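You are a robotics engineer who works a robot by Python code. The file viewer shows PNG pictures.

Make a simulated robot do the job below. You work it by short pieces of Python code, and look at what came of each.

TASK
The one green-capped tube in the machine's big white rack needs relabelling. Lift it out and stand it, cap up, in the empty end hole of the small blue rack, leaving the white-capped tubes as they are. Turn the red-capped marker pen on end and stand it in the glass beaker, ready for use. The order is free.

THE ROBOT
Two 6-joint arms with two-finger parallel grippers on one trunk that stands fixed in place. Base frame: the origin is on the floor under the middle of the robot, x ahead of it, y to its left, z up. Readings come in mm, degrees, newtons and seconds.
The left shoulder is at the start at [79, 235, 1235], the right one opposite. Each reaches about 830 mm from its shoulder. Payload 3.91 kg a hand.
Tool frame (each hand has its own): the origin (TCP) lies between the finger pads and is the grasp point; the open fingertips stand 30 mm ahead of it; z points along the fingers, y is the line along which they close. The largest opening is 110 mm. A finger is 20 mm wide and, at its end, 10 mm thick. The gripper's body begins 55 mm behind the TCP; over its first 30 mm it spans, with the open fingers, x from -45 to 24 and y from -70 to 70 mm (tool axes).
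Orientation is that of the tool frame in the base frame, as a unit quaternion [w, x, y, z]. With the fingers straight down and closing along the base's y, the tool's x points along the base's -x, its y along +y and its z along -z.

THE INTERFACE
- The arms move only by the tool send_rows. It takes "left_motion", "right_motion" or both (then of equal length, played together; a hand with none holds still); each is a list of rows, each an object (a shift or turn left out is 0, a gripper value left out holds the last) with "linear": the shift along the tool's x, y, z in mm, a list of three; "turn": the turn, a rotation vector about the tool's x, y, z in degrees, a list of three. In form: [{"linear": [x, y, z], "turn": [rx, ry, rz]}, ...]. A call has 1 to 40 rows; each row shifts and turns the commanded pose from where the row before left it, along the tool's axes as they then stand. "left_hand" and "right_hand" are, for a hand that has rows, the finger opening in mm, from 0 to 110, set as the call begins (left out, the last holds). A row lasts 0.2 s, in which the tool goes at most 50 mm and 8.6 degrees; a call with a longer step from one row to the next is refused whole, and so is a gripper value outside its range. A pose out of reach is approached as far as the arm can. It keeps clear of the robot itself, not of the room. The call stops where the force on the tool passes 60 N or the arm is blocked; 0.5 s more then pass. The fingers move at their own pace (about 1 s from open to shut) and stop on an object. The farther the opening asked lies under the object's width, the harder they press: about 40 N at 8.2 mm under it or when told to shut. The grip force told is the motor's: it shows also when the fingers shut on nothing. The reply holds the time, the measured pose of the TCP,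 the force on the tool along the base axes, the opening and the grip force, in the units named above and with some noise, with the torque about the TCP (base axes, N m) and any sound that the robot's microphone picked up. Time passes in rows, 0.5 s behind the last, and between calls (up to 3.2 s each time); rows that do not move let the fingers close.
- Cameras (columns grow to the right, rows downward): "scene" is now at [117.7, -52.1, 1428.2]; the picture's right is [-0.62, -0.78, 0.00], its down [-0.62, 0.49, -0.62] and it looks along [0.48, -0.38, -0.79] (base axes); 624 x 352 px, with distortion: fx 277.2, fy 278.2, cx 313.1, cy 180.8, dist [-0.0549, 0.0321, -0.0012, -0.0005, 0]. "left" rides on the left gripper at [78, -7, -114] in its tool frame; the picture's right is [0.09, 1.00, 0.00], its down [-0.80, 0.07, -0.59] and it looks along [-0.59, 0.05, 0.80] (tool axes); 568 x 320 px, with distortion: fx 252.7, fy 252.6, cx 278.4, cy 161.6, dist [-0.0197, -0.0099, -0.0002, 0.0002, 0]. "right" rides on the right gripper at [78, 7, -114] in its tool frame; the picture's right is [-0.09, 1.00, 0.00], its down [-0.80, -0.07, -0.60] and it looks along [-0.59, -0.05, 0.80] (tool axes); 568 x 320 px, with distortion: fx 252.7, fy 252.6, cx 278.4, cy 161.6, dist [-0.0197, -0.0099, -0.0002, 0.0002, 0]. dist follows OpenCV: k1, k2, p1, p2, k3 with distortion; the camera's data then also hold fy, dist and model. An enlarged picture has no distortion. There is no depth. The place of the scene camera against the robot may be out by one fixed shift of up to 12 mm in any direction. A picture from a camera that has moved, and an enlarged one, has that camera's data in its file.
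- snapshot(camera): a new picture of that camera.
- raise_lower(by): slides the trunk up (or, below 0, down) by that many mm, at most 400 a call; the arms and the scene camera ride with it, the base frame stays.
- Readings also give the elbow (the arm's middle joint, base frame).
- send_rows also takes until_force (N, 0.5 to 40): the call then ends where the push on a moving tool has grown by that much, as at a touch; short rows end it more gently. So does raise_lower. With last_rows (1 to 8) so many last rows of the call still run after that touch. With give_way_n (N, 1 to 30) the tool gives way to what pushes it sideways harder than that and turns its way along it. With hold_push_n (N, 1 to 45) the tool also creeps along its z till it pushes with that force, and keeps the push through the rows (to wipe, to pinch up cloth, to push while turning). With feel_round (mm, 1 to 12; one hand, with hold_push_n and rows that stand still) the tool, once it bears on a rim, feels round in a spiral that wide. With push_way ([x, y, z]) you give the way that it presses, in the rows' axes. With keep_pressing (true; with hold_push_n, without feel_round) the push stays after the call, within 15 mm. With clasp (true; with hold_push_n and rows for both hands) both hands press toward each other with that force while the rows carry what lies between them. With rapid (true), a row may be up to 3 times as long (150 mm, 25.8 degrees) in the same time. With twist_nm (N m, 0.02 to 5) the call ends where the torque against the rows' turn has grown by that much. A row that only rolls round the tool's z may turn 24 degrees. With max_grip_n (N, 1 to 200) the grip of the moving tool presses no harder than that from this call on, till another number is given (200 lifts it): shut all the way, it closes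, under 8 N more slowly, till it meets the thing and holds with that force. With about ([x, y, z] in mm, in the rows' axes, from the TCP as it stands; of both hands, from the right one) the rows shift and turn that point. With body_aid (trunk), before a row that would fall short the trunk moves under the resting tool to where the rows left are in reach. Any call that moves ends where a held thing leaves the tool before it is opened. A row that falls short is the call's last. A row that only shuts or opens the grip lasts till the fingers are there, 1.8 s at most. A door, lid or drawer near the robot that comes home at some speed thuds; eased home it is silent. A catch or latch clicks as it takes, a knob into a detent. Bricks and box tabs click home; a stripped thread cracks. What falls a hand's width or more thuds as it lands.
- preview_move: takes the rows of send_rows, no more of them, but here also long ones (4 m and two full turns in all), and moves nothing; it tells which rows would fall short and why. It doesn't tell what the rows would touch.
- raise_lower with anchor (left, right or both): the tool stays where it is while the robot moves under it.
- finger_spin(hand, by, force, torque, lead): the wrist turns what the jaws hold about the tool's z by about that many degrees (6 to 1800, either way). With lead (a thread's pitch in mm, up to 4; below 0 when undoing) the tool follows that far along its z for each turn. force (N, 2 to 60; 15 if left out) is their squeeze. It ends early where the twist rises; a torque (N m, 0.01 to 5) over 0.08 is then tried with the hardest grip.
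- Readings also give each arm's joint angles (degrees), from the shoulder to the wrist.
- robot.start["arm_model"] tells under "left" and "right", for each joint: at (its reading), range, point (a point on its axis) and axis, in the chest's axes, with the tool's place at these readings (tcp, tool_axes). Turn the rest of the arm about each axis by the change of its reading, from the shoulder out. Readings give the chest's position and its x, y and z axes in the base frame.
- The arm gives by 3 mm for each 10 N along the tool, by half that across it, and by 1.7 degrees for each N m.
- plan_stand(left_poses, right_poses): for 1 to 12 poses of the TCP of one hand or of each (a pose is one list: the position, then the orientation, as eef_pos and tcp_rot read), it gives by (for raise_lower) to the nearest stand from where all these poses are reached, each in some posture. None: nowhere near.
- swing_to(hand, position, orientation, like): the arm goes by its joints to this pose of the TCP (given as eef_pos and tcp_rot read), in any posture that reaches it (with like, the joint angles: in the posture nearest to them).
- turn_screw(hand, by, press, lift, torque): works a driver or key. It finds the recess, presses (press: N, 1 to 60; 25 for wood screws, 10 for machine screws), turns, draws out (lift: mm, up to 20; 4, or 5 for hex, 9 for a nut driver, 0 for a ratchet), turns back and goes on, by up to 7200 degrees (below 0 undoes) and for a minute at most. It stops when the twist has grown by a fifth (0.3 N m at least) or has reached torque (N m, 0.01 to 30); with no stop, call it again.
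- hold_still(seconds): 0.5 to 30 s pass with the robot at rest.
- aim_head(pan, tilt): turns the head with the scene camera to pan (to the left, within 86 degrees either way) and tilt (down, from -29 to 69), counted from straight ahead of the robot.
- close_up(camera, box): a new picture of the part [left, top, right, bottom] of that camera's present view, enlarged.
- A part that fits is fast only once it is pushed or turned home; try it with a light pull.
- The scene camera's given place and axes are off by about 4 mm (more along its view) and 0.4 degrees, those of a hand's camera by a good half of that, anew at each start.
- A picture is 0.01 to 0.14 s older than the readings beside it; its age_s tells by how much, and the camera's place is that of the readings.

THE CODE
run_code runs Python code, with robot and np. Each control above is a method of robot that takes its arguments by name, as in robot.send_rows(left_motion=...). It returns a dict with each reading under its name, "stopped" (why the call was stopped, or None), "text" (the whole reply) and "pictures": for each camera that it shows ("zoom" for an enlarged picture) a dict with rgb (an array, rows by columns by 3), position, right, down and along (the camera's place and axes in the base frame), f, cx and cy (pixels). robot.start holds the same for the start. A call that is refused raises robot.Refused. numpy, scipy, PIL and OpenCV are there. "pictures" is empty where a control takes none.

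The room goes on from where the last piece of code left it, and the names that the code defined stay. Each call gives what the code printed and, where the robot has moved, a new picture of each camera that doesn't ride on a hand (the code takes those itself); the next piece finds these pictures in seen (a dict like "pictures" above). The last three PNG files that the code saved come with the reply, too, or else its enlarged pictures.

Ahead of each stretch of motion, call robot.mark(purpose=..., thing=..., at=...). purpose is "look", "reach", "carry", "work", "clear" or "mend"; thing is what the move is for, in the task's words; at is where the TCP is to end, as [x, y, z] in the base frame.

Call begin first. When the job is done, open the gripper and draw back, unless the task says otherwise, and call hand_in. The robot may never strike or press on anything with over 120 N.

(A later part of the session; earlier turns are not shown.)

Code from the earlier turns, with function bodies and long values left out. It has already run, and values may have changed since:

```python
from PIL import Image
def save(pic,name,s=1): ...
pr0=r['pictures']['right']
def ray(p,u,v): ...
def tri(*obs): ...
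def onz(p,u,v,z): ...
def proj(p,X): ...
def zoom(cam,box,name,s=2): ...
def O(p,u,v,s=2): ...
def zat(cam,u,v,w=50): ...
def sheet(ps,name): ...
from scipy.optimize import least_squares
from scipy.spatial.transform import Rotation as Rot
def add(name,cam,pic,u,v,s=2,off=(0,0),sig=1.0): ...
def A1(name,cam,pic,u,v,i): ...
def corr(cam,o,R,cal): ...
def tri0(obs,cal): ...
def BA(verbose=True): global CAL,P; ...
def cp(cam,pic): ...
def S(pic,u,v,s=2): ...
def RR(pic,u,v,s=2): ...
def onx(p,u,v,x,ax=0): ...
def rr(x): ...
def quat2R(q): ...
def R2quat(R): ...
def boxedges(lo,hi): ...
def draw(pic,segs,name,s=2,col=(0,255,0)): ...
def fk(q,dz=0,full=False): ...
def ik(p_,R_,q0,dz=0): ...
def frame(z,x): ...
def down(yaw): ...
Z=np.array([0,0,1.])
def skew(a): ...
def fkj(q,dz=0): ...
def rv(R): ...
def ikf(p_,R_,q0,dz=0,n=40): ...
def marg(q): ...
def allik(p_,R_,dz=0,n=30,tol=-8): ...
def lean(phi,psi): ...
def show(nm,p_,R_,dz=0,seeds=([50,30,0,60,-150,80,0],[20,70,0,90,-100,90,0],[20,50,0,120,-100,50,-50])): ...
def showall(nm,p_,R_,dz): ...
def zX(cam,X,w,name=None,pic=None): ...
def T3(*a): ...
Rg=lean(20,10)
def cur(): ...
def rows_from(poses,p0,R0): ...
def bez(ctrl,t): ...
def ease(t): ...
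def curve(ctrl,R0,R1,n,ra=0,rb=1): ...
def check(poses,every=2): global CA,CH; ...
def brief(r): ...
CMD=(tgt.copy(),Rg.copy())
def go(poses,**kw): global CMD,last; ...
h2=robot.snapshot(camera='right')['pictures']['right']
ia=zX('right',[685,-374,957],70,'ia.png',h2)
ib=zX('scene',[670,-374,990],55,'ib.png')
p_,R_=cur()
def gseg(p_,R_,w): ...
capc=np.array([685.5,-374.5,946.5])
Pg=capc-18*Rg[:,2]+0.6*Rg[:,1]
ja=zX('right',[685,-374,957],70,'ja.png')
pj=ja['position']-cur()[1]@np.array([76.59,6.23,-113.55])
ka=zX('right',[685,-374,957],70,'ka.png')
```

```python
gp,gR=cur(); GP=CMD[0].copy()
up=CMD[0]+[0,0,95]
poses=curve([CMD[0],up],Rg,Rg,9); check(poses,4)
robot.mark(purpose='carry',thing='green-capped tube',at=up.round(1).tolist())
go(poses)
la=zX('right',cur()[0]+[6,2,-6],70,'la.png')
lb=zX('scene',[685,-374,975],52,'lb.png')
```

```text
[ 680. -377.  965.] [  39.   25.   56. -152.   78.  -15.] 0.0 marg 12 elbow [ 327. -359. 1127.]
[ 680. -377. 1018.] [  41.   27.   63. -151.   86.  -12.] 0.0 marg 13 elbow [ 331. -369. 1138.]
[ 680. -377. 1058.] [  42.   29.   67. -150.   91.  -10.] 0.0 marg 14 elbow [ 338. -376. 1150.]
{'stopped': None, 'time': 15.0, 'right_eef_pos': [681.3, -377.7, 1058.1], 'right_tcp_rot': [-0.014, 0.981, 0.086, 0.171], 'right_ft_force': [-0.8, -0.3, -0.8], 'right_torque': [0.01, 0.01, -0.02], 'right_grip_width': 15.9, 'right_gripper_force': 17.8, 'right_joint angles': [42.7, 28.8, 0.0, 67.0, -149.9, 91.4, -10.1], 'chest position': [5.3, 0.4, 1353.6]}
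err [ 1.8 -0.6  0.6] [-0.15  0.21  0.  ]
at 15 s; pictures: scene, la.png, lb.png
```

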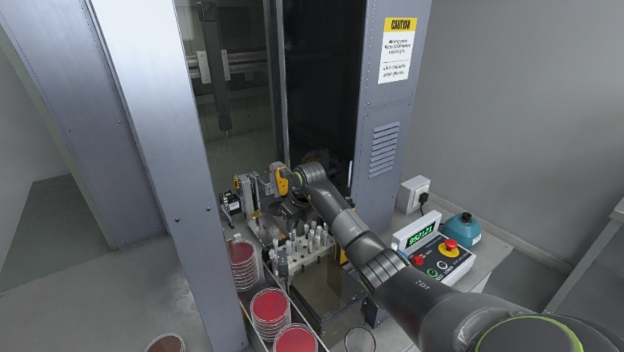

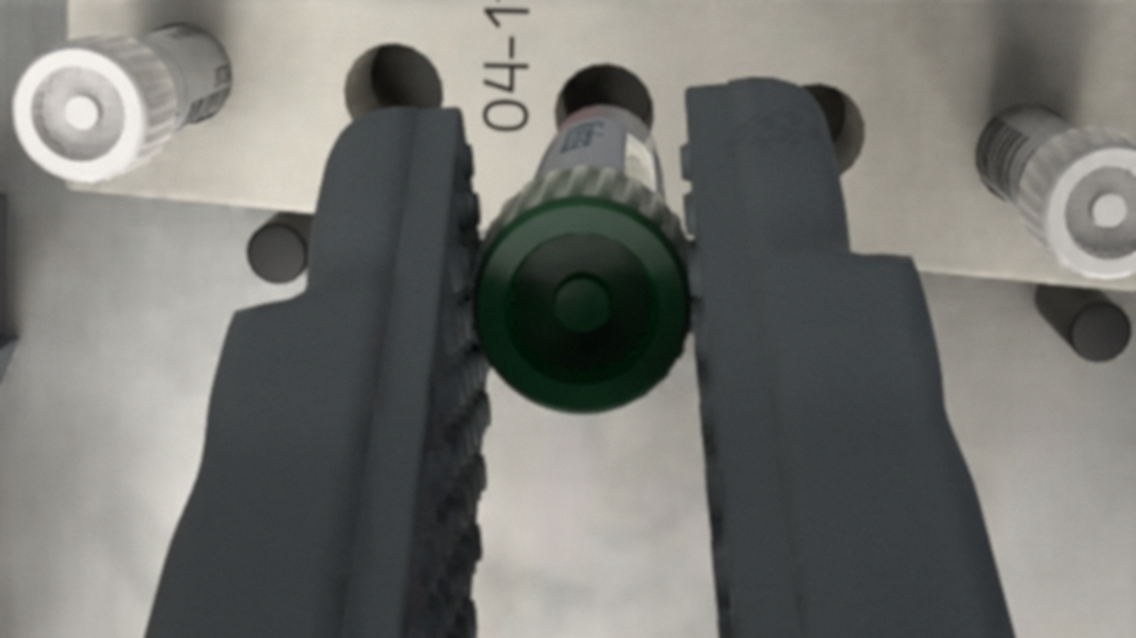

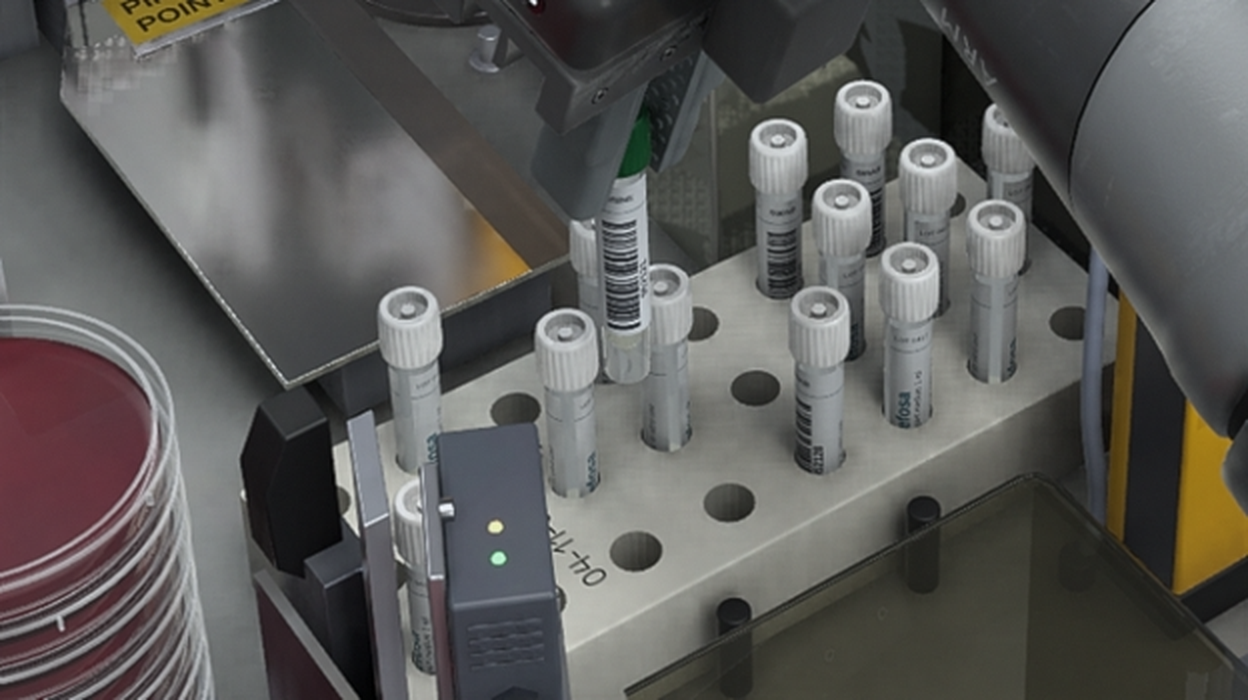

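```python
def toolpose(pic):
    Rc=np.array([pic['right'],pic['down'],pic['along']]).T
    R_=Rc@RC0.T
    return np.array(pic['position'])-R_@TC0,R_
# camera mount from several still pictures
Rs=quat2R(robot.start['right_tcp_rot']); 
RC0=Rs.T@np.array([pr0['right'],pr0['down'],pr0['along']]).T; TC0=Rs.T@(pr0['position']-np.array(robot.start['right_eef_pos'])); print(TC0)
print(toolpose(ka)[0],gp,toolpose(la)[0],cur()[0])
hole=onz(*S(lb,636,551),899.2); print('old hole',hole,onz(*RR(la,604,112),899.2))
print('bottom',onx(*S(lb,628,366),687.5), 'label bottom',onx(*S(lb,627,317),687.5))
pk,Rk=toolpose(ka)
tH=Rk.T@(np.array([685.5,-374.5,899.2])-pk); tC=Rk.T@(onz(*RR(ka,591,276),955.3)-pk); print(tH,tC)
pl_,Rl_=toolpose(la); print(Rl_.T@(onz(*RR(la,583,305),955.3+pl_[2]-pk[2])-pl_))
axT=(tC-tH)/np.linalg.norm(tC-tH); print('axis in base',Rg@axT)
tB=tH-axT*34
def circ(cn,ax,r,n=24):
    ax=np.array(ax,float);u=np.cross(ax,[1,0.1,0]);u/=np.linalg.norm(u);v=np.cross(ax,u)
    pt=[cn+r*(u*np.cos(t)+v*np.sin(t)) for t in np.linspace(0,2*np.pi,n+1)]
    return list(zip(pt,pt[1:]))
sg=circ(pl_+Rl_@tB,Rl_@axT,6.5)+circ(pl_+Rl_@tC,Rl_@axT,8)+circ(np.array([685.5,-374.5,899.2]),Z,7.5)
draw(cp('right',la),sg,'la.png'); draw(cp('scene',lb),sg,'lb.png')
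Rb=lean(20,-68)
H4=P['h4'].copy()
hovB=H4+[0,0,22]-Rb@tB; print(hovB)
from scipy.interpolate import CubicSpline
def spline(keys,n):
    # keys: rows of parameters; the first three are the position
    K=np.array(keys,float); d=np.r_[0,np.cumsum(np.linalg.norm(np.diff(K[:,:3],axis=0),axis=1)+1.5*np.linalg.norm(np.diff(K[:,3:],axis=0),axis=1))]
    from scipy.interpolate import PchipInterpolator
    cs=PchipInterpolator(d/d[-1],K); t=np.linspace(0,1,n+1)[1:]
    v=np.minimum(1,np.minimum(np.arange(n)+0.6,n-np.arange(n)-0.4)/3.0); s_=np.cumsum(v)/v.sum()
    return cs(s_)
K=spline([[*CMD[0],10],[655,-381,1112,10],[585,-398,1143,5],[510,-455,1160,-18],[478,-520,1160,-45],[450,-556,1150,-64],[*hovB,-68]],18)
poses=[(k[:3],lean(20,k[3])) for k in K]; check(poses,1)
for p_,R_ in poses:
    b=p_+R_@tB; cam=p_+R_@[85,7,-114]
    print('bottom',b.round(0),'d tubes',[round(np.hypot(*(b[:2]-P[k][:2]))) for k in('b1','b3')],'cam',cam.round(0),'d curtain',round(min(np.hypot(*((p_+R_@np.array(v))[:2]-[620,-520])) for v in([24,49,-55],[100,27,-114],[-24,49,-55]))))
print(robot.preview_move(right_motion=rows_from(poses,*CMD))['text'])
```

```text
[  77.42885934    6.87114066 -114.35934228]
[ 680.56520749 -376.33225078  962.73508068] [ 678.7 -377.   961.8] [ 681.18338097 -377.69084628 1058.9699528 ] [ 681.3 -377.7 1058.1]
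old hole [ 685.8 -374.6  899.2] [ 685.6 -375.7  899.2]
bottom [ 687.5 -375.8  965.5] label bottom [ 687.5 -376.2  982.5]
[-16.71876759  -0.89026537  61.51642061] [4.45006781 0.19927228 9.5143923 ]
[4.24070431 0.20444551 9.46637008]
axis in base [ 0.04030992 -0.01259349  0.99910786]
[ 440.33903373 -564.63423279 1132.22331663]
[ 678. -377. 1065.] [  43.   29.   68. -149.   92.   -9.] 0.0 marg 15 elbow [ 338. -378. 1152.]
[ 672. -378. 1083.] [  43.   30.   71. -148.   95.   -8.] 0.0 marg 16 elbow [ 338. -384. 1155.]
[ 659. -380. 1107.] [  42.   32.   76. -146.   99.   -6.] 0.0 marg 16 elbow [ 334. -396. 1159.]
[ 638. -384. 1124.] [  40.   35.   83. -143.  103.   -3.] 0.0 marg 12 elbow [ 322. -411. 1159.]
[ 609. -391. 1136.] [  37.   38.   90. -139.  106.    3.] 0.0 marg 9 elbow [ 302. -431. 1157.]
[ 583. -399. 1144.] [  34.   42.   96. -136.  107.    9.] 0.0 marg 8 elbow [ 283. -452. 1158.]
[ 561. -410. 1150.] [  31.   46.  101. -133.  108.   15.] 0.0 marg 7 elbow [ 264. -471. 1164.]
[ 541. -424. 1155.] [  29.   50.  104. -130.  107.   22.] 0.0 marg 8 elbow [ 245. -491. 1173.]
[ 523. -440. 1159.] [  26.   54.  107. -128.  107.   30.] 0.0 marg 8 elbow [ 226. -508. 1185.]
[ 509. -456. 1160.] [  23.   58.  108. -127.  106.   37.] 0.0 marg 9 elbow [ 209. -523. 1196.]
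[ 499. -474. 1160.] [  22.   61.  108. -126.  104.   44.] 0.0 marg 11 elbow [ 196. -533. 1207.]
[ 491. -494. 1160.] [  20.   63.  108. -126.  104.   50.] 0.0 marg 11 elbow [ 186. -542. 1218.]
[ 482. -513. 1160.] [  19.   66.  106. -126.  104.   57.] 0.0 marg 11 elbow [ 177. -549. 1228.]
[ 471. -530. 1159.] [  17.   68.  106. -126.  103.   64.] 0.0 marg 12 elbow [ 167. -555. 1238.]
[ 459. -546. 1155.] [  15.   70.  105. -125.  103.   72.] 0.0 marg 12 elbow [ 157. -560. 1246.]
[ 448. -558. 1149.] [  13.   71.  104. -125.  103.   77.] 0.0 marg 12 elbow [ 148. -564. 1251.]
[ 443. -563. 1137.] [  11.   71.  104. -126.  101.   79.] 0.0 marg 14 elbow [ 141. -564. 1249.]
[ 440. -565. 1132.] [  10.   71.  104. -126.  101.   80.] 0.0 marg 14 elbow [ 139. -564. 1248.]
bottom [ 682. -375.  967.] d tubes [255, 286] cam [ 719. -377. 1201.] d curtain 91
bottom [ 676. -376.  986.] d tubes [249, 281] cam [ 713. -378. 1219.] d curtain 89
bottom [ 663. -378. 1010.] d tubes [236, 269] cam [ 701. -380. 1243.] d curtain 85
bottom [ 642. -382. 1026.] d tubes [215, 250] cam [ 680. -384. 1260.] d curtain 82
bottom [ 613. -389. 1038.] d tubes [186, 223] cam [ 650. -392. 1272.] d curtain 81
bottom [ 587. -397. 1046.] d tubes [159, 198] cam [ 624. -402. 1280.] d curtain 78
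bottom [ 565. -408. 1052.] d tubes [134, 174] cam [ 602. -416. 1286.] d curtain 82
bottom [ 545. -423. 1058.] d tubes [110, 150] cam [ 581. -435. 1291.] d curtain 70
bottom [ 527. -439. 1061.] d tubes [88, 126] cam [ 562. -455. 1295.] d curtain 64
bottom [ 513. -456. 1063.] d tubes [71, 104] cam [ 546. -476. 1296.] d curtain 70
bottom [ 503. -475. 1063.] d tubes [60, 84] cam [ 533. -498. 1296.] d curtain 83
bottom [ 495. -495. 1063.] d tubes [59, 64] cam [ 521. -522. 1296.] d curtain 102
bottom [ 486. -514. 1063.] d tubes [65, 47] cam [ 508. -545. 1296.] d curtain 125
bottom [ 475. -532. 1062.] d tubes [74, 33] cam [ 492. -566. 1295.] d curtain 151
bottom [ 462. -549. 1058.] d tubes [85, 26] cam [ 474. -585. 1291.] d curtain 178
bottom [ 452. -561. 1051.] d tubes [95, 30] cam [ 460. -597. 1285.] d curtain 199
bottom [ 446. -566. 1040.] d tubes [101, 34] cam [ 452. -603. 1274.] d curtain 209
bottom [ 443. -568. 1035.] d tubes [102, 36] cam [ 449. -605. 1268.] d curtain 212
every row is in reach
at 15 s; pictures: scene, la.png, lb.png
```

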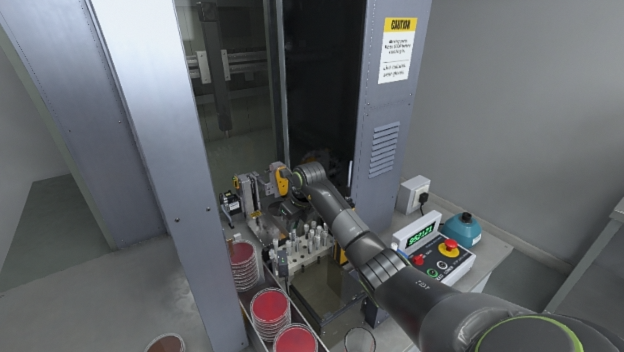

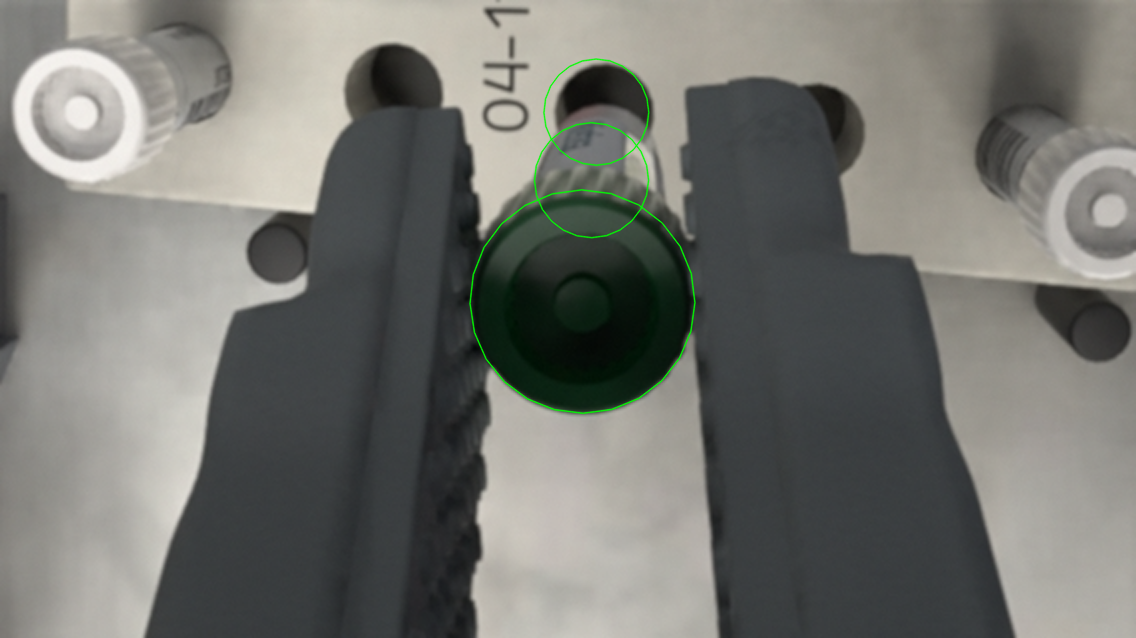

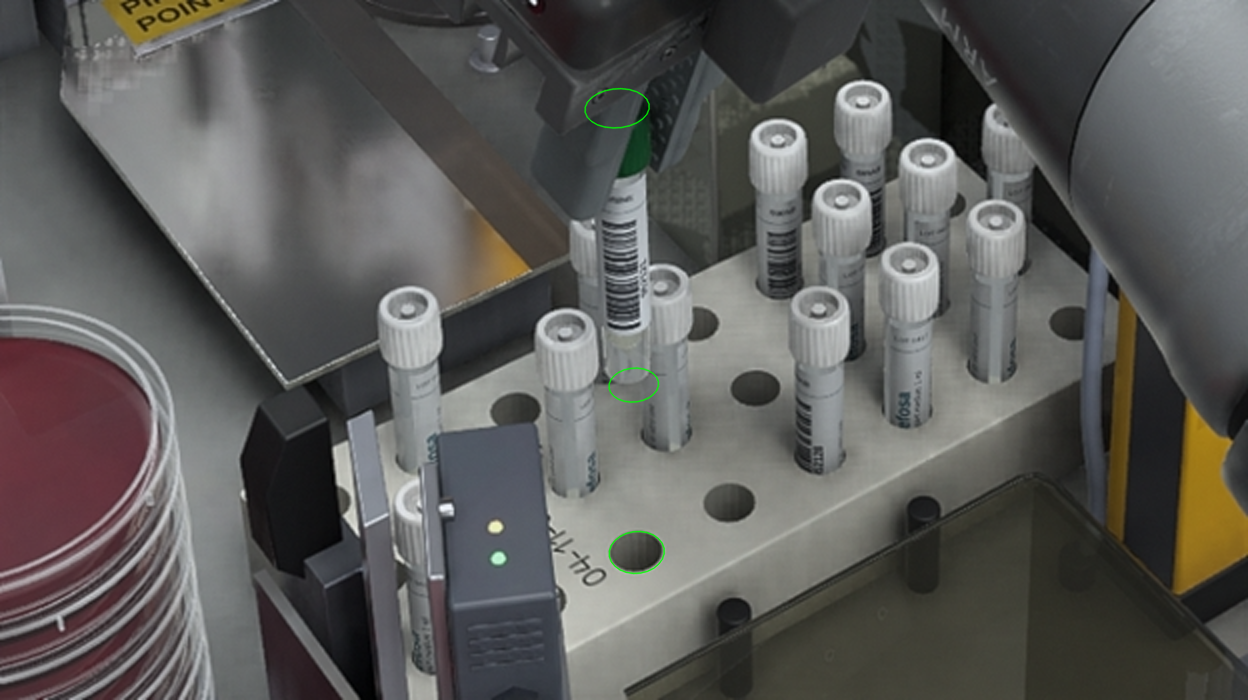

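```python
def tray(pic,u,v):
    pt,Rt=toolpose(pic); o,d=ray(*RR(pic,u,v)); return Rt.T@(o-pt),Rt.T@d
ax0=Rg.T@Z; e1_=np.array([0,1.,0]); e2_=np.cross(e1_,ax0)
tC=np.array([4.3,0.2,9.5])
def onplane(o,d,c0,n): return o+d*((c0-o)@n)/(d@n)
ptsL=[onplane(*tray(la,u,v),tC-69*ax0,ax0) for u,v in [(557,131),(570,116),(587,108),(603,106),(622,109),(640,121),(652,139)]]
s=least_squares(lambda x:[np.linalg.norm(q-(tC-69*ax0+x[0]*e1_+x[1]*e2_))-x[2] for q in ptsL]+[(x[2]-6.4)*0.5],[0,0,6.4]); print(s.x,s.fun.round(2))
axT=69*ax0-s.x[0]*e1_-s.x[1]*e2_; axT/=np.linalg.norm(axT); print(Rg@axT)
tB=tC-89*axT; print('bottom now',pl_+Rl_@tB,(proj(cp('scene',lb),pl_+Rl_@(tB+5*axT))+.5)*2)
Rb=lean(20,-68)
Rb=Rot.from_rotvec(np.cross(Rb@axT,Z)).as_matrix()@Rb
hovB=H4+[0,0,25]-Rb@tB; print(hovB)
K=spline([[*CMD[0],10],[655,-381,1112,10],[585,-398,1143,5],[512,-455,1162,-18],[486,-525,1165,-45],[455,-562,1155,-64],[*hovB,-68]],18)
dR=Rot.from_matrix(lean(20,-68).T@Rb).as_rotvec()
poses=[(k[:3],lean(20,k[3])@Rot.from_rotvec(dR*(i+1)/len(K)).as_matrix()) for i,k in enumerate(K)]
print([(round(np.hypot(*((p_+R_@tB)[:2]-P['b3'][:2]))),round((p_+R_@tB)[2])) for p_,R_ in poses[-7:]])
t=robot.preview_move(right_motion=rows_from(poses,*CMD))['text']; print(t)
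if t.startswith('every row'):
    robot.mark(purpose='carry',thing='green-capped tube',at=hovB.round(1).tolist())
    go(poses)
    h3=robot.snapshot(camera='right')['pictures']['right']; save(h3,'h3.png',2)
    ma=zX('right',H4,70,'ma.png',h3)
    mb=zX('scene',H4+[0,10,25],52,'mb.png')
```

```text
[ 0.25676315 -1.12495883  5.88187518] [-0.15  0.02  0.03  0.03  0.09 -0.01 -0.14 -0.26]
[-0.01669991  0.00083344  0.9998602 ]
bottom now [ 689.52739644 -376.61803492  962.48737779] [626.95591498 355.1873494 ]
[ 440.7693165  -561.10244594 1134.30389276]
[(66, 1068), (52, 1068), (42, 1067), (41, 1063), (39, 1056), (36, 1043), (36, 1038)]
every row is in reach
{'stopped': None, 'time': 18.9, 'right_eef_pos': [441.3, -564.1, 1133.6], 'right_tcp_rot': [0.092, 0.817, -0.552, 0.137], 'right_ft_force': [0.7, 1.0, 0.2], 'right_torque': [-0.04, 0.01, -0.02], 'right_grip_width': 15.9, 'right_gripper_force': 17.2, 'right_joint angles': [10.6, 71.0, 0.0, 103.8, -125.4, 101.6, 79.9], 'chest position': [3.2, -1.3, 1355.7]}
err [ 0.5 -3.  -0.7] [-0.    0.17 -0.08]
at 19 s; pictures: scene, h3.png, ma.png, mb.png
```

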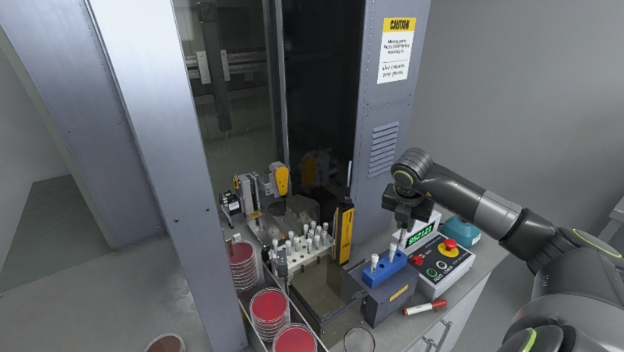

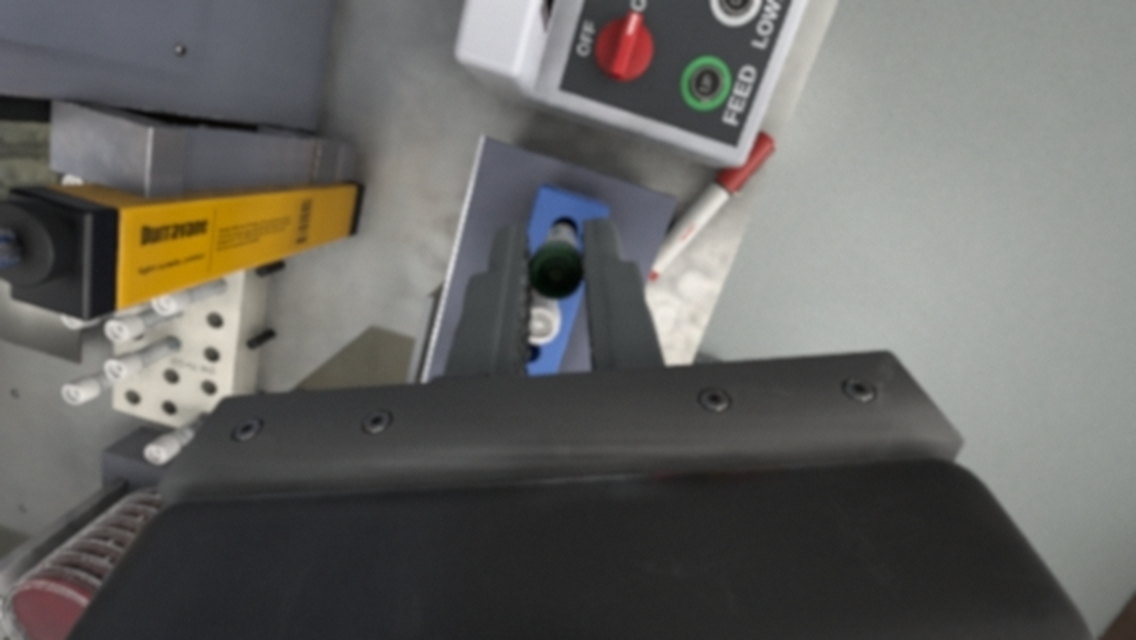

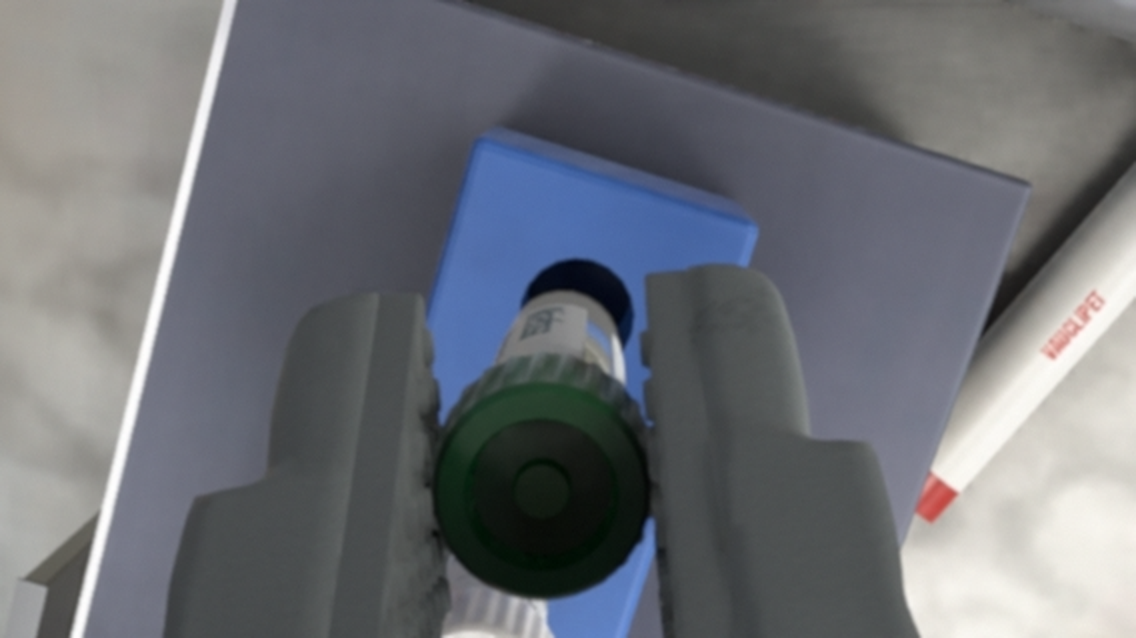

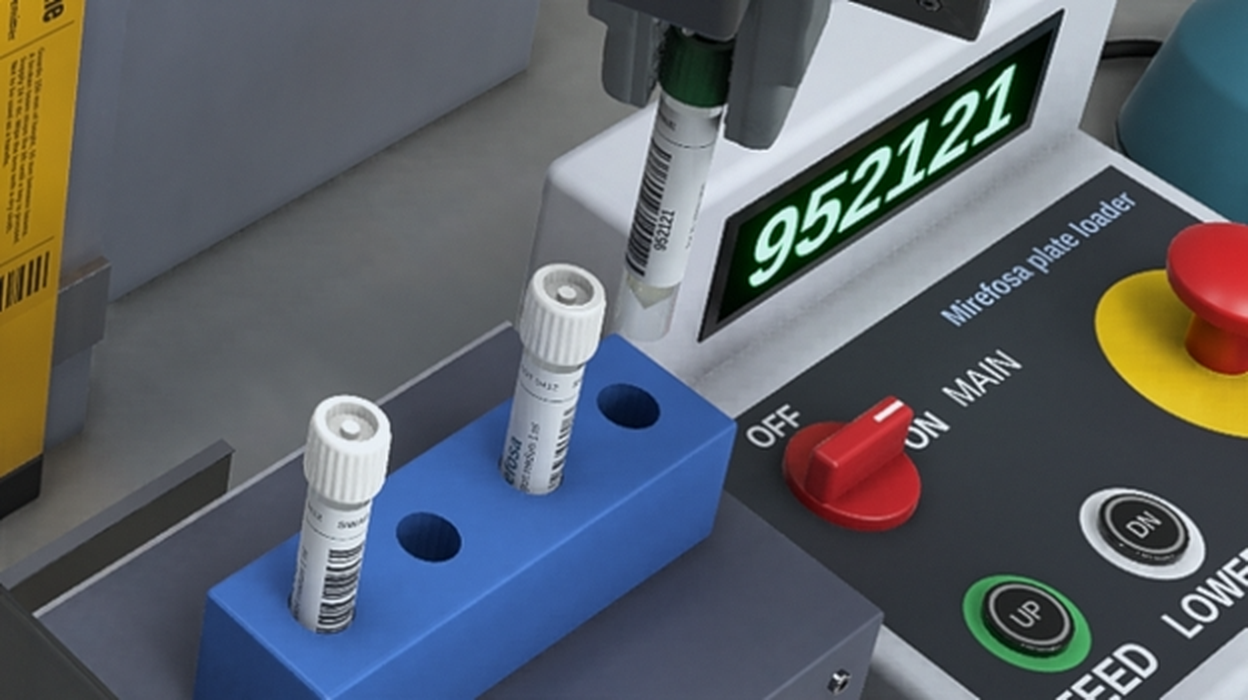

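```python
for k,uv in {'h4':(629,406),'h2':(429,537),'b1':(350,420),'b3':(569,287),'sw':(891,411),'feed':(1028,612),'lower':(1143,526),'bs3':(839,682),'mbc':(884,612),'bfc':(735,424)}.items(): add(k,'scene',mb,*uv)
for k,uv in {'h4':(577,314),'mbc':(1030,185),'txt':(1073,326),'bfc':(756,231)}.items(): add(k,'right',ma,*uv)
add('feed','right',h3,705,83);add('b3','right',h3,541,324)
BA(['h4','h2','b3','feed','lower','mbc','txt','butt','ptc','pans','sw','ts2','bfc'])
pm,Rm=toolpose(ma); print(pm,toolpose(h3)[0])
hz=P['h4'][2]
hh=onz(*RR(ma,577,314),hz); b=pm+Rm@tB
print('hand view: hole',hh,'bottom',b,'axis',Rm@axT)
print('hole radius',np.linalg.norm(onz(*RR(ma,577,259),hz)-hh))
print('scene: hole',onz(*S(mb,629,406),hz),'bottom',onx(*S(mb,642,324),b[1],1),'label end',onx(*S(mb,654,268),b[1],1),'cap low',onx(*S(mb,692,84),b[1],1))
sg=circ(pm+Rm@(tC-69*axT),Rm@axT,6.1)+circ(pm+Rm@tC,Rm@axT,7.7)+[(a,b_,(255,0,0)) for a,b_ in circ(np.r_[b[:2],hz],Z,6.1)]
draw(cp('right',ma),sg,'ma.png')
na=zX('scene',[345,-600,880],45,'na.png')
nb=zX('right',[345,-600,870],75,'nb.png')
```

```text
cost 96.09703821699452 n 227 table 863.4 {'scene': array([ 0.01,  0.77,  5.56,  0.07, -0.52, -0.25]), 'left': array([-0.66,  0.03, -0.77,  0.08, -0.05, -0.07]), 'right': array([-1.3 ,  0.66, -3.03, -0.07,  0.04,  0.11]), 'sh': array([-4.57,  4.97,  1.8 ])}
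ts2 [ 318.6 -618.7  863.1] [0.8 1.3 2.3] [0.6, 0.6, 1.1]
pans [ 340.  -644.9  876.1] [1.2 2.2 3. ] [1.6, 0.6, 1.0]
h2 [ 443.  -499.8 1014.2] [1.2 1.4 2.2] [0.3, 0.1, 0.1, 0.1, 0.1]
h4 [ 443.  -568.  1014.2] [0.4 0.4 1.6] [0.1, 0.1, 0.1, 0.2, 0.1]
b3 [ 443.4 -534.4 1069.6] [0.5 0.6 1.6] [0.5, 0.4, 0.1, 0.9, 0.9]
sw [ 437.8 -680.9  949. ] [1.4 2.2 2.7] [0.2, 0.3, 1.0, 0.7, 0.3]
mbc [ 386.5 -599.1  975.7] [0.4 0.4 1.7] [0.1, 0.7, 0.4, 0.1]
feed [ 384.5 -669.5  929.5] [0.7 1.  2.1] [1.1, 1.1, 0.8, 0.9]
lower [ 384.1 -718.7  930.2] [1.8 3.4 3.9] [0.8, 0.9, 0.2]
ptc [ 344.5 -634.4  921.7] [1.6 2.6 3.7] [0.5, 1.0, 0.3]
txt [ 349.  -577.2  879.6] [0.5 0.4 1.8] [0.3, 1.0, 1.1, 0.1]
butt [ 367.6 -535.6  869.5] [1.2 1.9 3.1] [0.1, 0.1, 0.3]
bfc [ 424.9 -584.1 1014. ] [0.5 0.4 1.7] [0.3, 0.1]
[ 441.65042149 -563.43014047 1133.66603901] [ 441.65042149 -563.43014047 1133.66603901]
hand view: hole [ 442.9 -568.  1014.2] bottom [ 444.0288995  -570.38283596 1037.0997179 ] axis [0.00130394 0.0024382  1.00004095]
hole radius 6.800735254367722
scene: hole [ 443.1 -568.  1014.2] bottom [ 445.9 -570.4 1037. ] label end [ 446.  -570.4 1054.5] cap low [ 446.7 -570.4 1109. ]
at 19 s; pictures: ma.png, na.png, nb.png
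```

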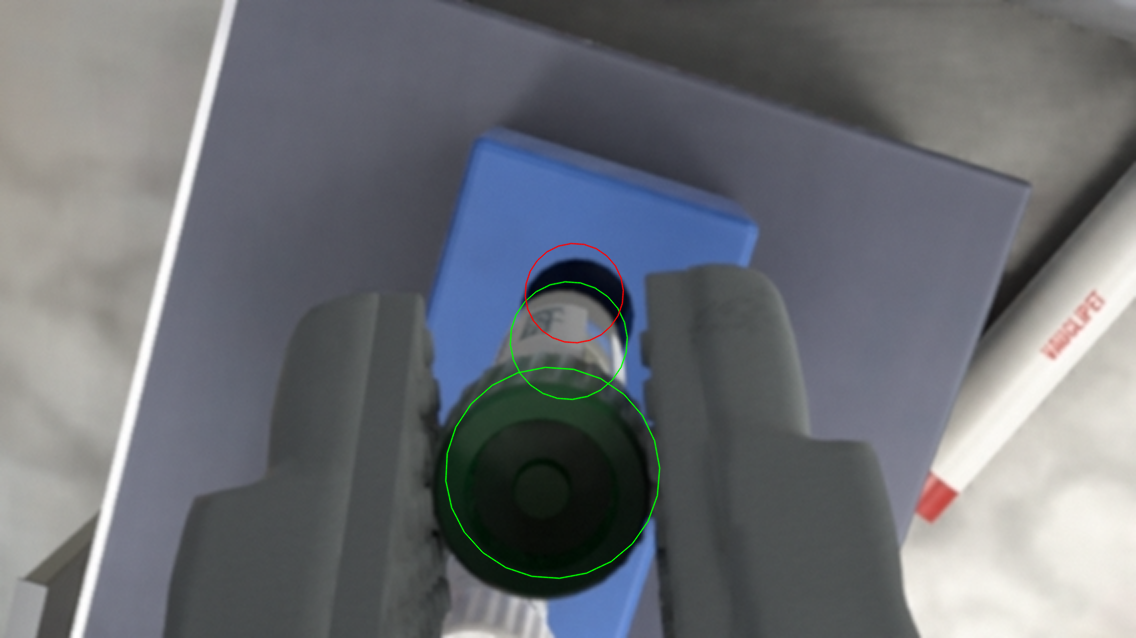

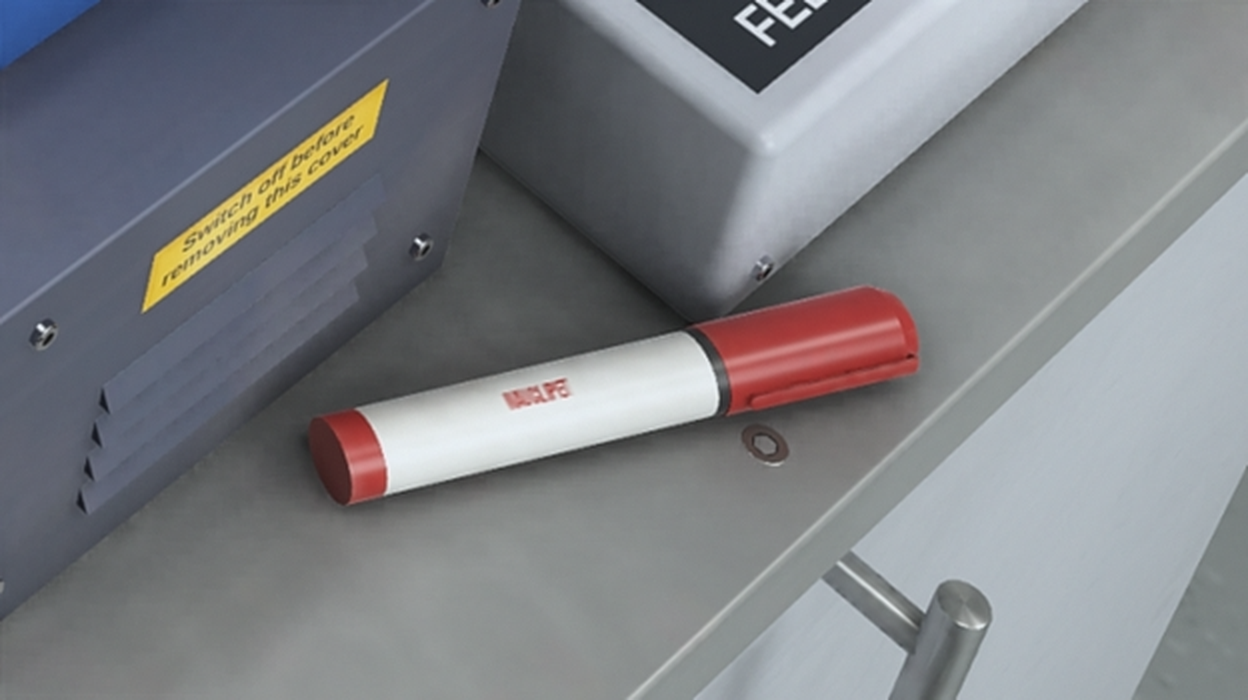

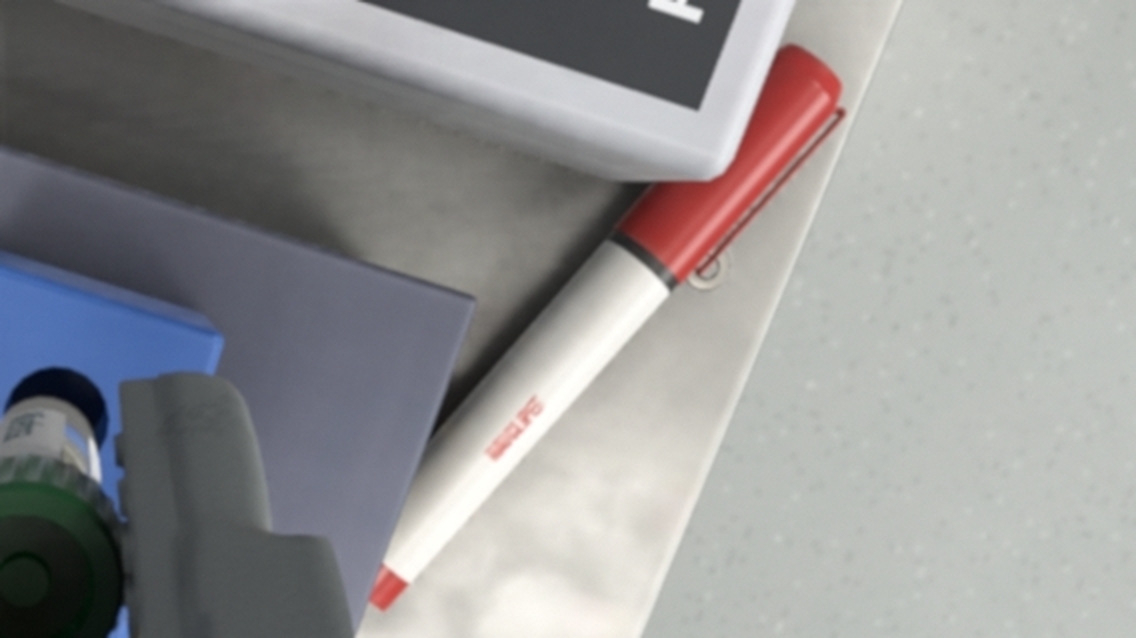

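```python
def fitc(f,pic,uvs,z,r0,w=0.5):
    q=np.array([onz(*f(pic,u,v),z) for u,v in uvs])[:,:2]
    s=least_squares(lambda x:np.r_[np.linalg.norm(q-x[:2],axis=1)-x[2],w*(x[2]-r0)],np.r_[443,-568,r0]); return s.x.round(2),s.fun.round(2)
print('hole',fitc(RR,ma,[(523,302),(535,277),(555,263),(578,259),(602,265),(622,283),(633,312),(628,338)],hz,6.8))
print('label end',fitc(RR,ma,[(520,313),(532,300),(548,293),(565,291),(585,296),(602,307),(614,325)],1054.5,6.0))
print('cap top',onz(*RR(ma,542,490),1126))
for y in (-568,-569,-570): print(onx(*S(mb,642,324),y,1),onx(*S(mb,654,268),y,1),onx(*S(mb,692,84),y,1))
im=Image.fromarray(mb['rgb']).crop((270,100,380,230)).resize((880,1040),Image.BICUBIC); im.save('c1.png')
im=Image.fromarray(ma['rgb']).crop((230,115,340,205)).resize((880,720),Image.BICUBIC); im.save('c2.png')
```

```text
hole (array([ 442.84, -567.85,    6.94]), array([-0.08,  0.11,  0.02, -0.01,  0.  , -0.09,  0.05,  0.04,  0.07]))
label end (array([ 444.3 , -569.14,    5.89]), array([-0.07,  0.06,  0.02, -0.03,  0.  ,  0.02, -0.04, -0.06]))
cap top [ 444.5 -568.8 1126. ]
[ 444.5 -568.  1039.5] [ 444.6 -568.  1057. ] [ 445.2 -568.  1111.2]
[ 445.1 -569.  1038.4] [ 445.2 -569.  1055.9] [ 445.8 -569.  1110.3]
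[ 445.7 -570.  1037.4] [ 445.8 -570.  1054.9] [ 446.4 -570.  1109.4]
at 19 s; pictures: c1.png, c2.png
```

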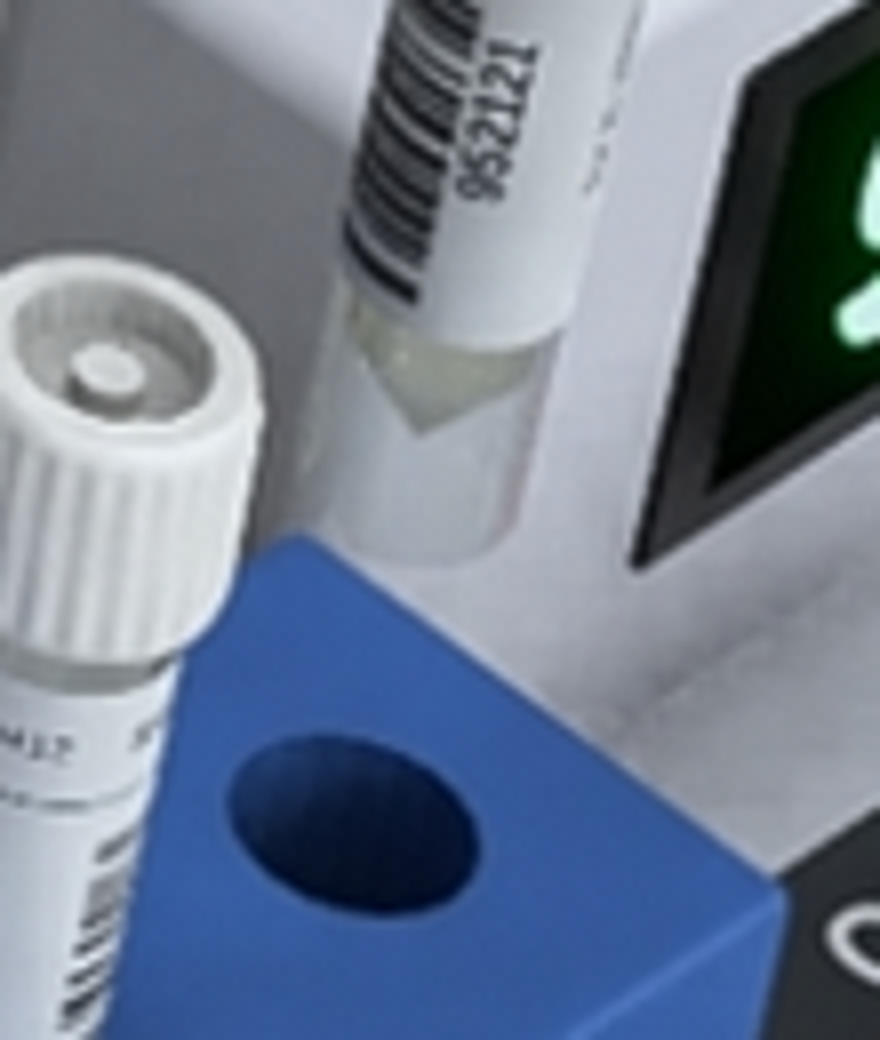

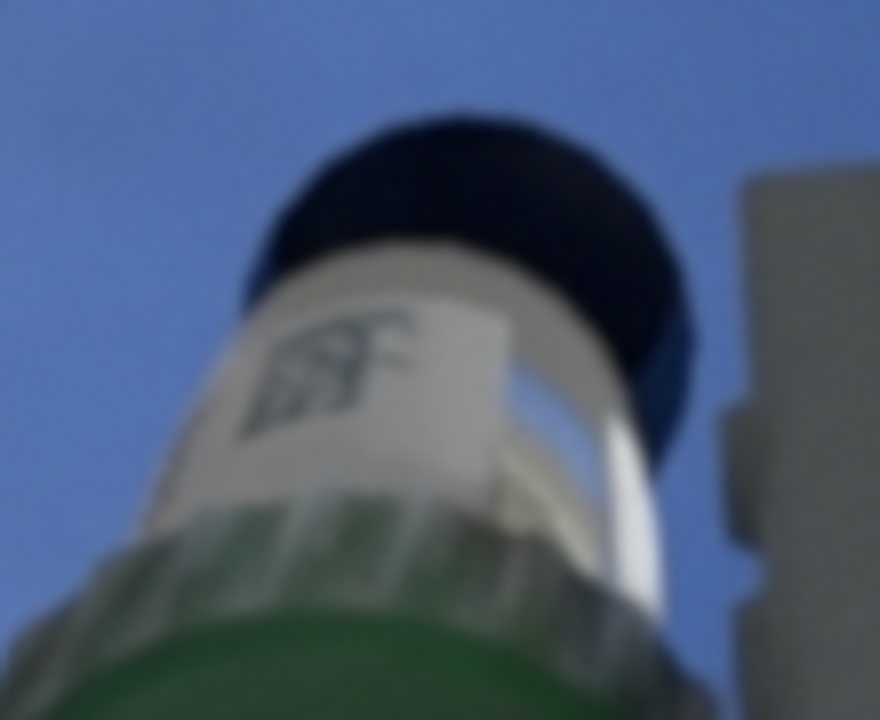

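```python
fb=fitc(RR,ma,[(520,313),(532,300),(548,293),(565,290),(585,295),(602,307),(614,325)],1040,6.2)[0]; print(fb)
bot=np.array([fb[0],fb[1],1040.]); top=onz(*RR(ma,542,490),1127); print(top)
tB=Rm.T@(bot-pm); tC=Rm.T@(top-pm); axT=(tC-tB)/np.linalg.norm(tC-tB)
dRm=Rot.from_rotvec(np.cross(Rm@axT,Z)).as_matrix(); print(np.degrees(rv(dRm)))
Rb=dRm@CMD[1]
cb=CMD[0]+CMD[1]@tB
goal=np.array([442.9,-567.9,1018.5])
Pn=cb+(goal-bot)-Rb@tB; print(Pn-CMD[0])
robot.mark(purpose='carry',thing='green-capped tube',at=(Pn-[0,0,35]).round(1).tolist())
go(curve([CMD[0],Pn+[0,0,8],Pn],CMD[1],Rb,5))
oa=zX('right',H4,50,'oa.png')
ob=zX('scene',H4+[0,5,15],30,'ob.png')
```

```text
[ 443.97 -567.31    6.15]
[ 444.5 -569.  1127. ]
[-1.10801511 -0.34852654  0.        ]
[ -1.63952779   1.22060927 -21.60477518]
{'stopped': None, 'time': 20.8, 'right_eef_pos': [439.8, -559.5, 1113.6], 'right_tcp_rot': [0.098, 0.816, -0.552, 0.145], 'right_ft_force': [0.4, -0.6, -0.5], 'right_torque': [0.01, 0.01, 0.02], 'right_grip_width': 15.9, 'right_gripper_force': 17.5, 'right_joint angles': [9.0, 68.2, 0.0, 104.5, -129.4, 100.9, 79.9], 'chest position': [3.4, -1.2, 1355.7]}
err [0.7 0.4 0.9] [ 0.03  0.13 -0.15]
at 21 s; pictures: scene, oa.png, ob.png
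```

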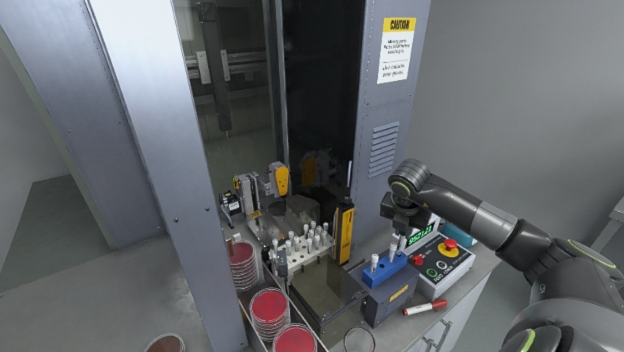

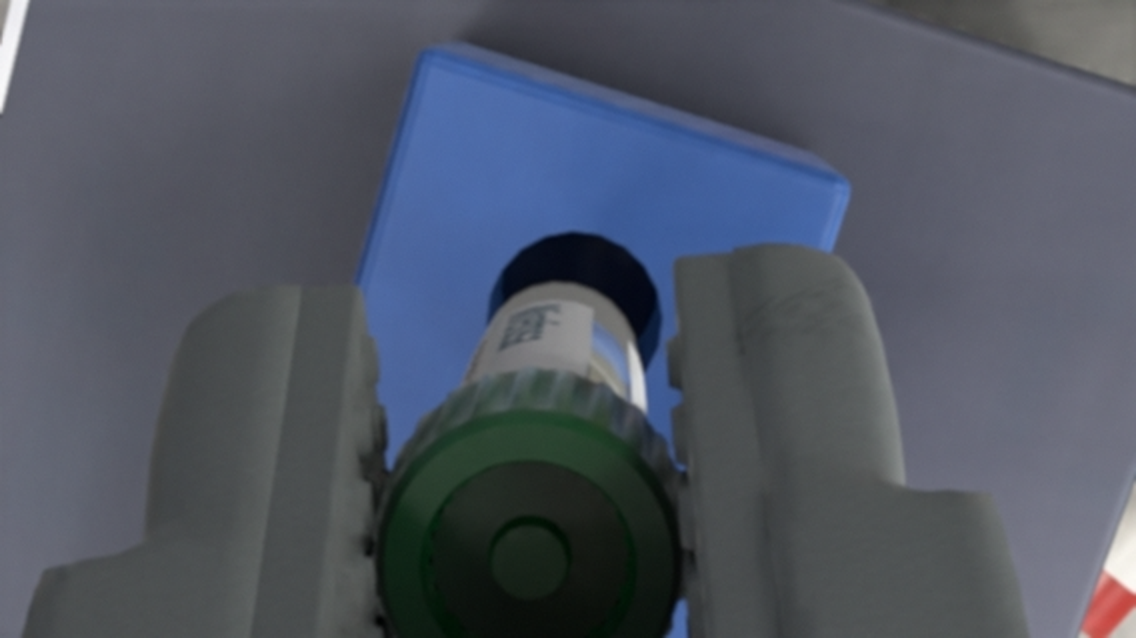

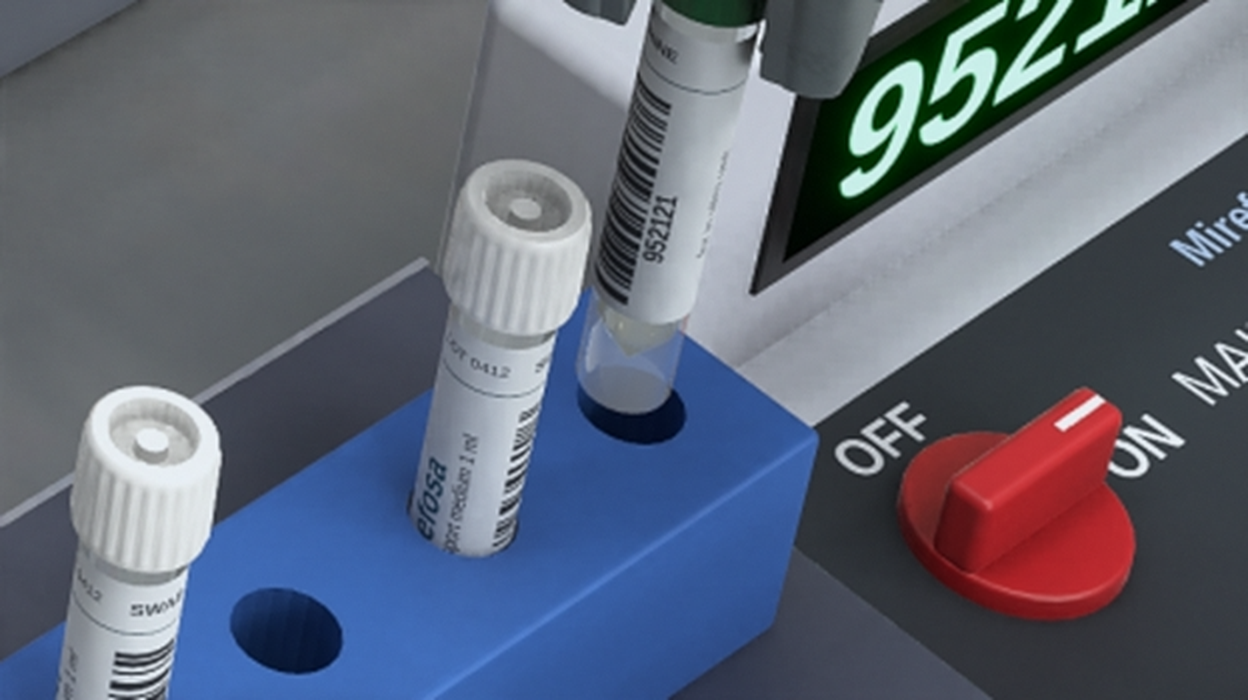

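```python
po,Ro=toolpose(oa); b=po+Ro@tB; print(po,b,Ro@axT)
hf=fitc(RR,oa,[(490,305),(502,270),(540,240),(575,232),(610,241),(640,265),(658,298),(660,335)],hz,6.9); print(hf)
ff=fitc(RR,oa,[(495,315),(515,294),(535,285),(556,282),(580,286),(605,297),(627,320)],b[2],6.15); print(ff)
print('scene hole',onz(*S(ob,632,405),hz),'foot',onz(*S(ob,625,381),b[2]),onx(*S(ob,625,381),ff[0][1],1))
oa2=zX('right',H4,50); print(toolpose(oa2)[0])
```

```text
[ 440.17012278 -560.12578267 1112.80584022] [ 443.18902484 -565.39424757 1019.21682578] [-0.00126947 -0.00451938  1.0000501 ]
(array([ 442.85, -568.07,    7.06]), array([-0.07,  0.11, -0.06,  0.07,  0.02, -0.13,  0.02,  0.07,  0.08]))
(array([ 443.18, -565.2 ,    6.28]), array([-0.03,  0.06,  0.06, -0.04, -0.08, -0.02,  0.08,  0.06]))
scene hole [ 443.1 -568.  1014.2] foot [ 443.8 -566.2 1019.2] [ 443.2 -565.2 1020.3]
[ 440.17012278 -560.12578267 1112.80584022]
at 21 s; pictures: 091_zoom.png
```

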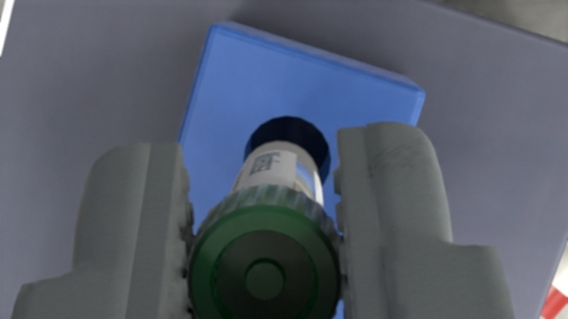

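```python
robot.mark(purpose='carry',thing='green-capped tube',at=(CMD[0]+[-0.3,-2.6,-37]).round(1).tolist())
go(curve([CMD[0],CMD[0]+[-0.3,-2.6,-1],CMD[0]+[-0.3,-2.6,-3.5]],Rb,Rb,3))
oa=zX('right',H4,50,'oa.png')
ob=zX('scene',H4+[0,5,15],30,'ob.png')
po,Ro=toolpose(oa); b=po+Ro@tB; print(po,b,Ro@axT)
```

```text
{'stopped': None, 'time': 21.7, 'right_eef_pos': [438.7, -562.7, 1110.9], 'right_tcp_rot': [0.098, 0.816, -0.552, 0.145], 'right_ft_force': [1.3, 0.6, 0.0], 'right_torque': [-0.02, -0.05, -0.04], 'right_grip_width': 15.9, 'right_gripper_force': 17.5, 'right_joint angles': [8.6, 68.2, 0.0, 104.0, -129.5, 100.2, 79.5], 'chest position': [3.5, -1.2, 1355.7]}
err [-0.1 -0.2  1.7] [ 0.03  0.13 -0.15]
[ 439.94978037 -563.74217486 1110.99436923] [ 443.00170295 -569.03133704 1017.40917152] [-0.00166883 -0.00433035  1.00003936]
at 22 s; pictures: scene, oa.png, ob.png
```

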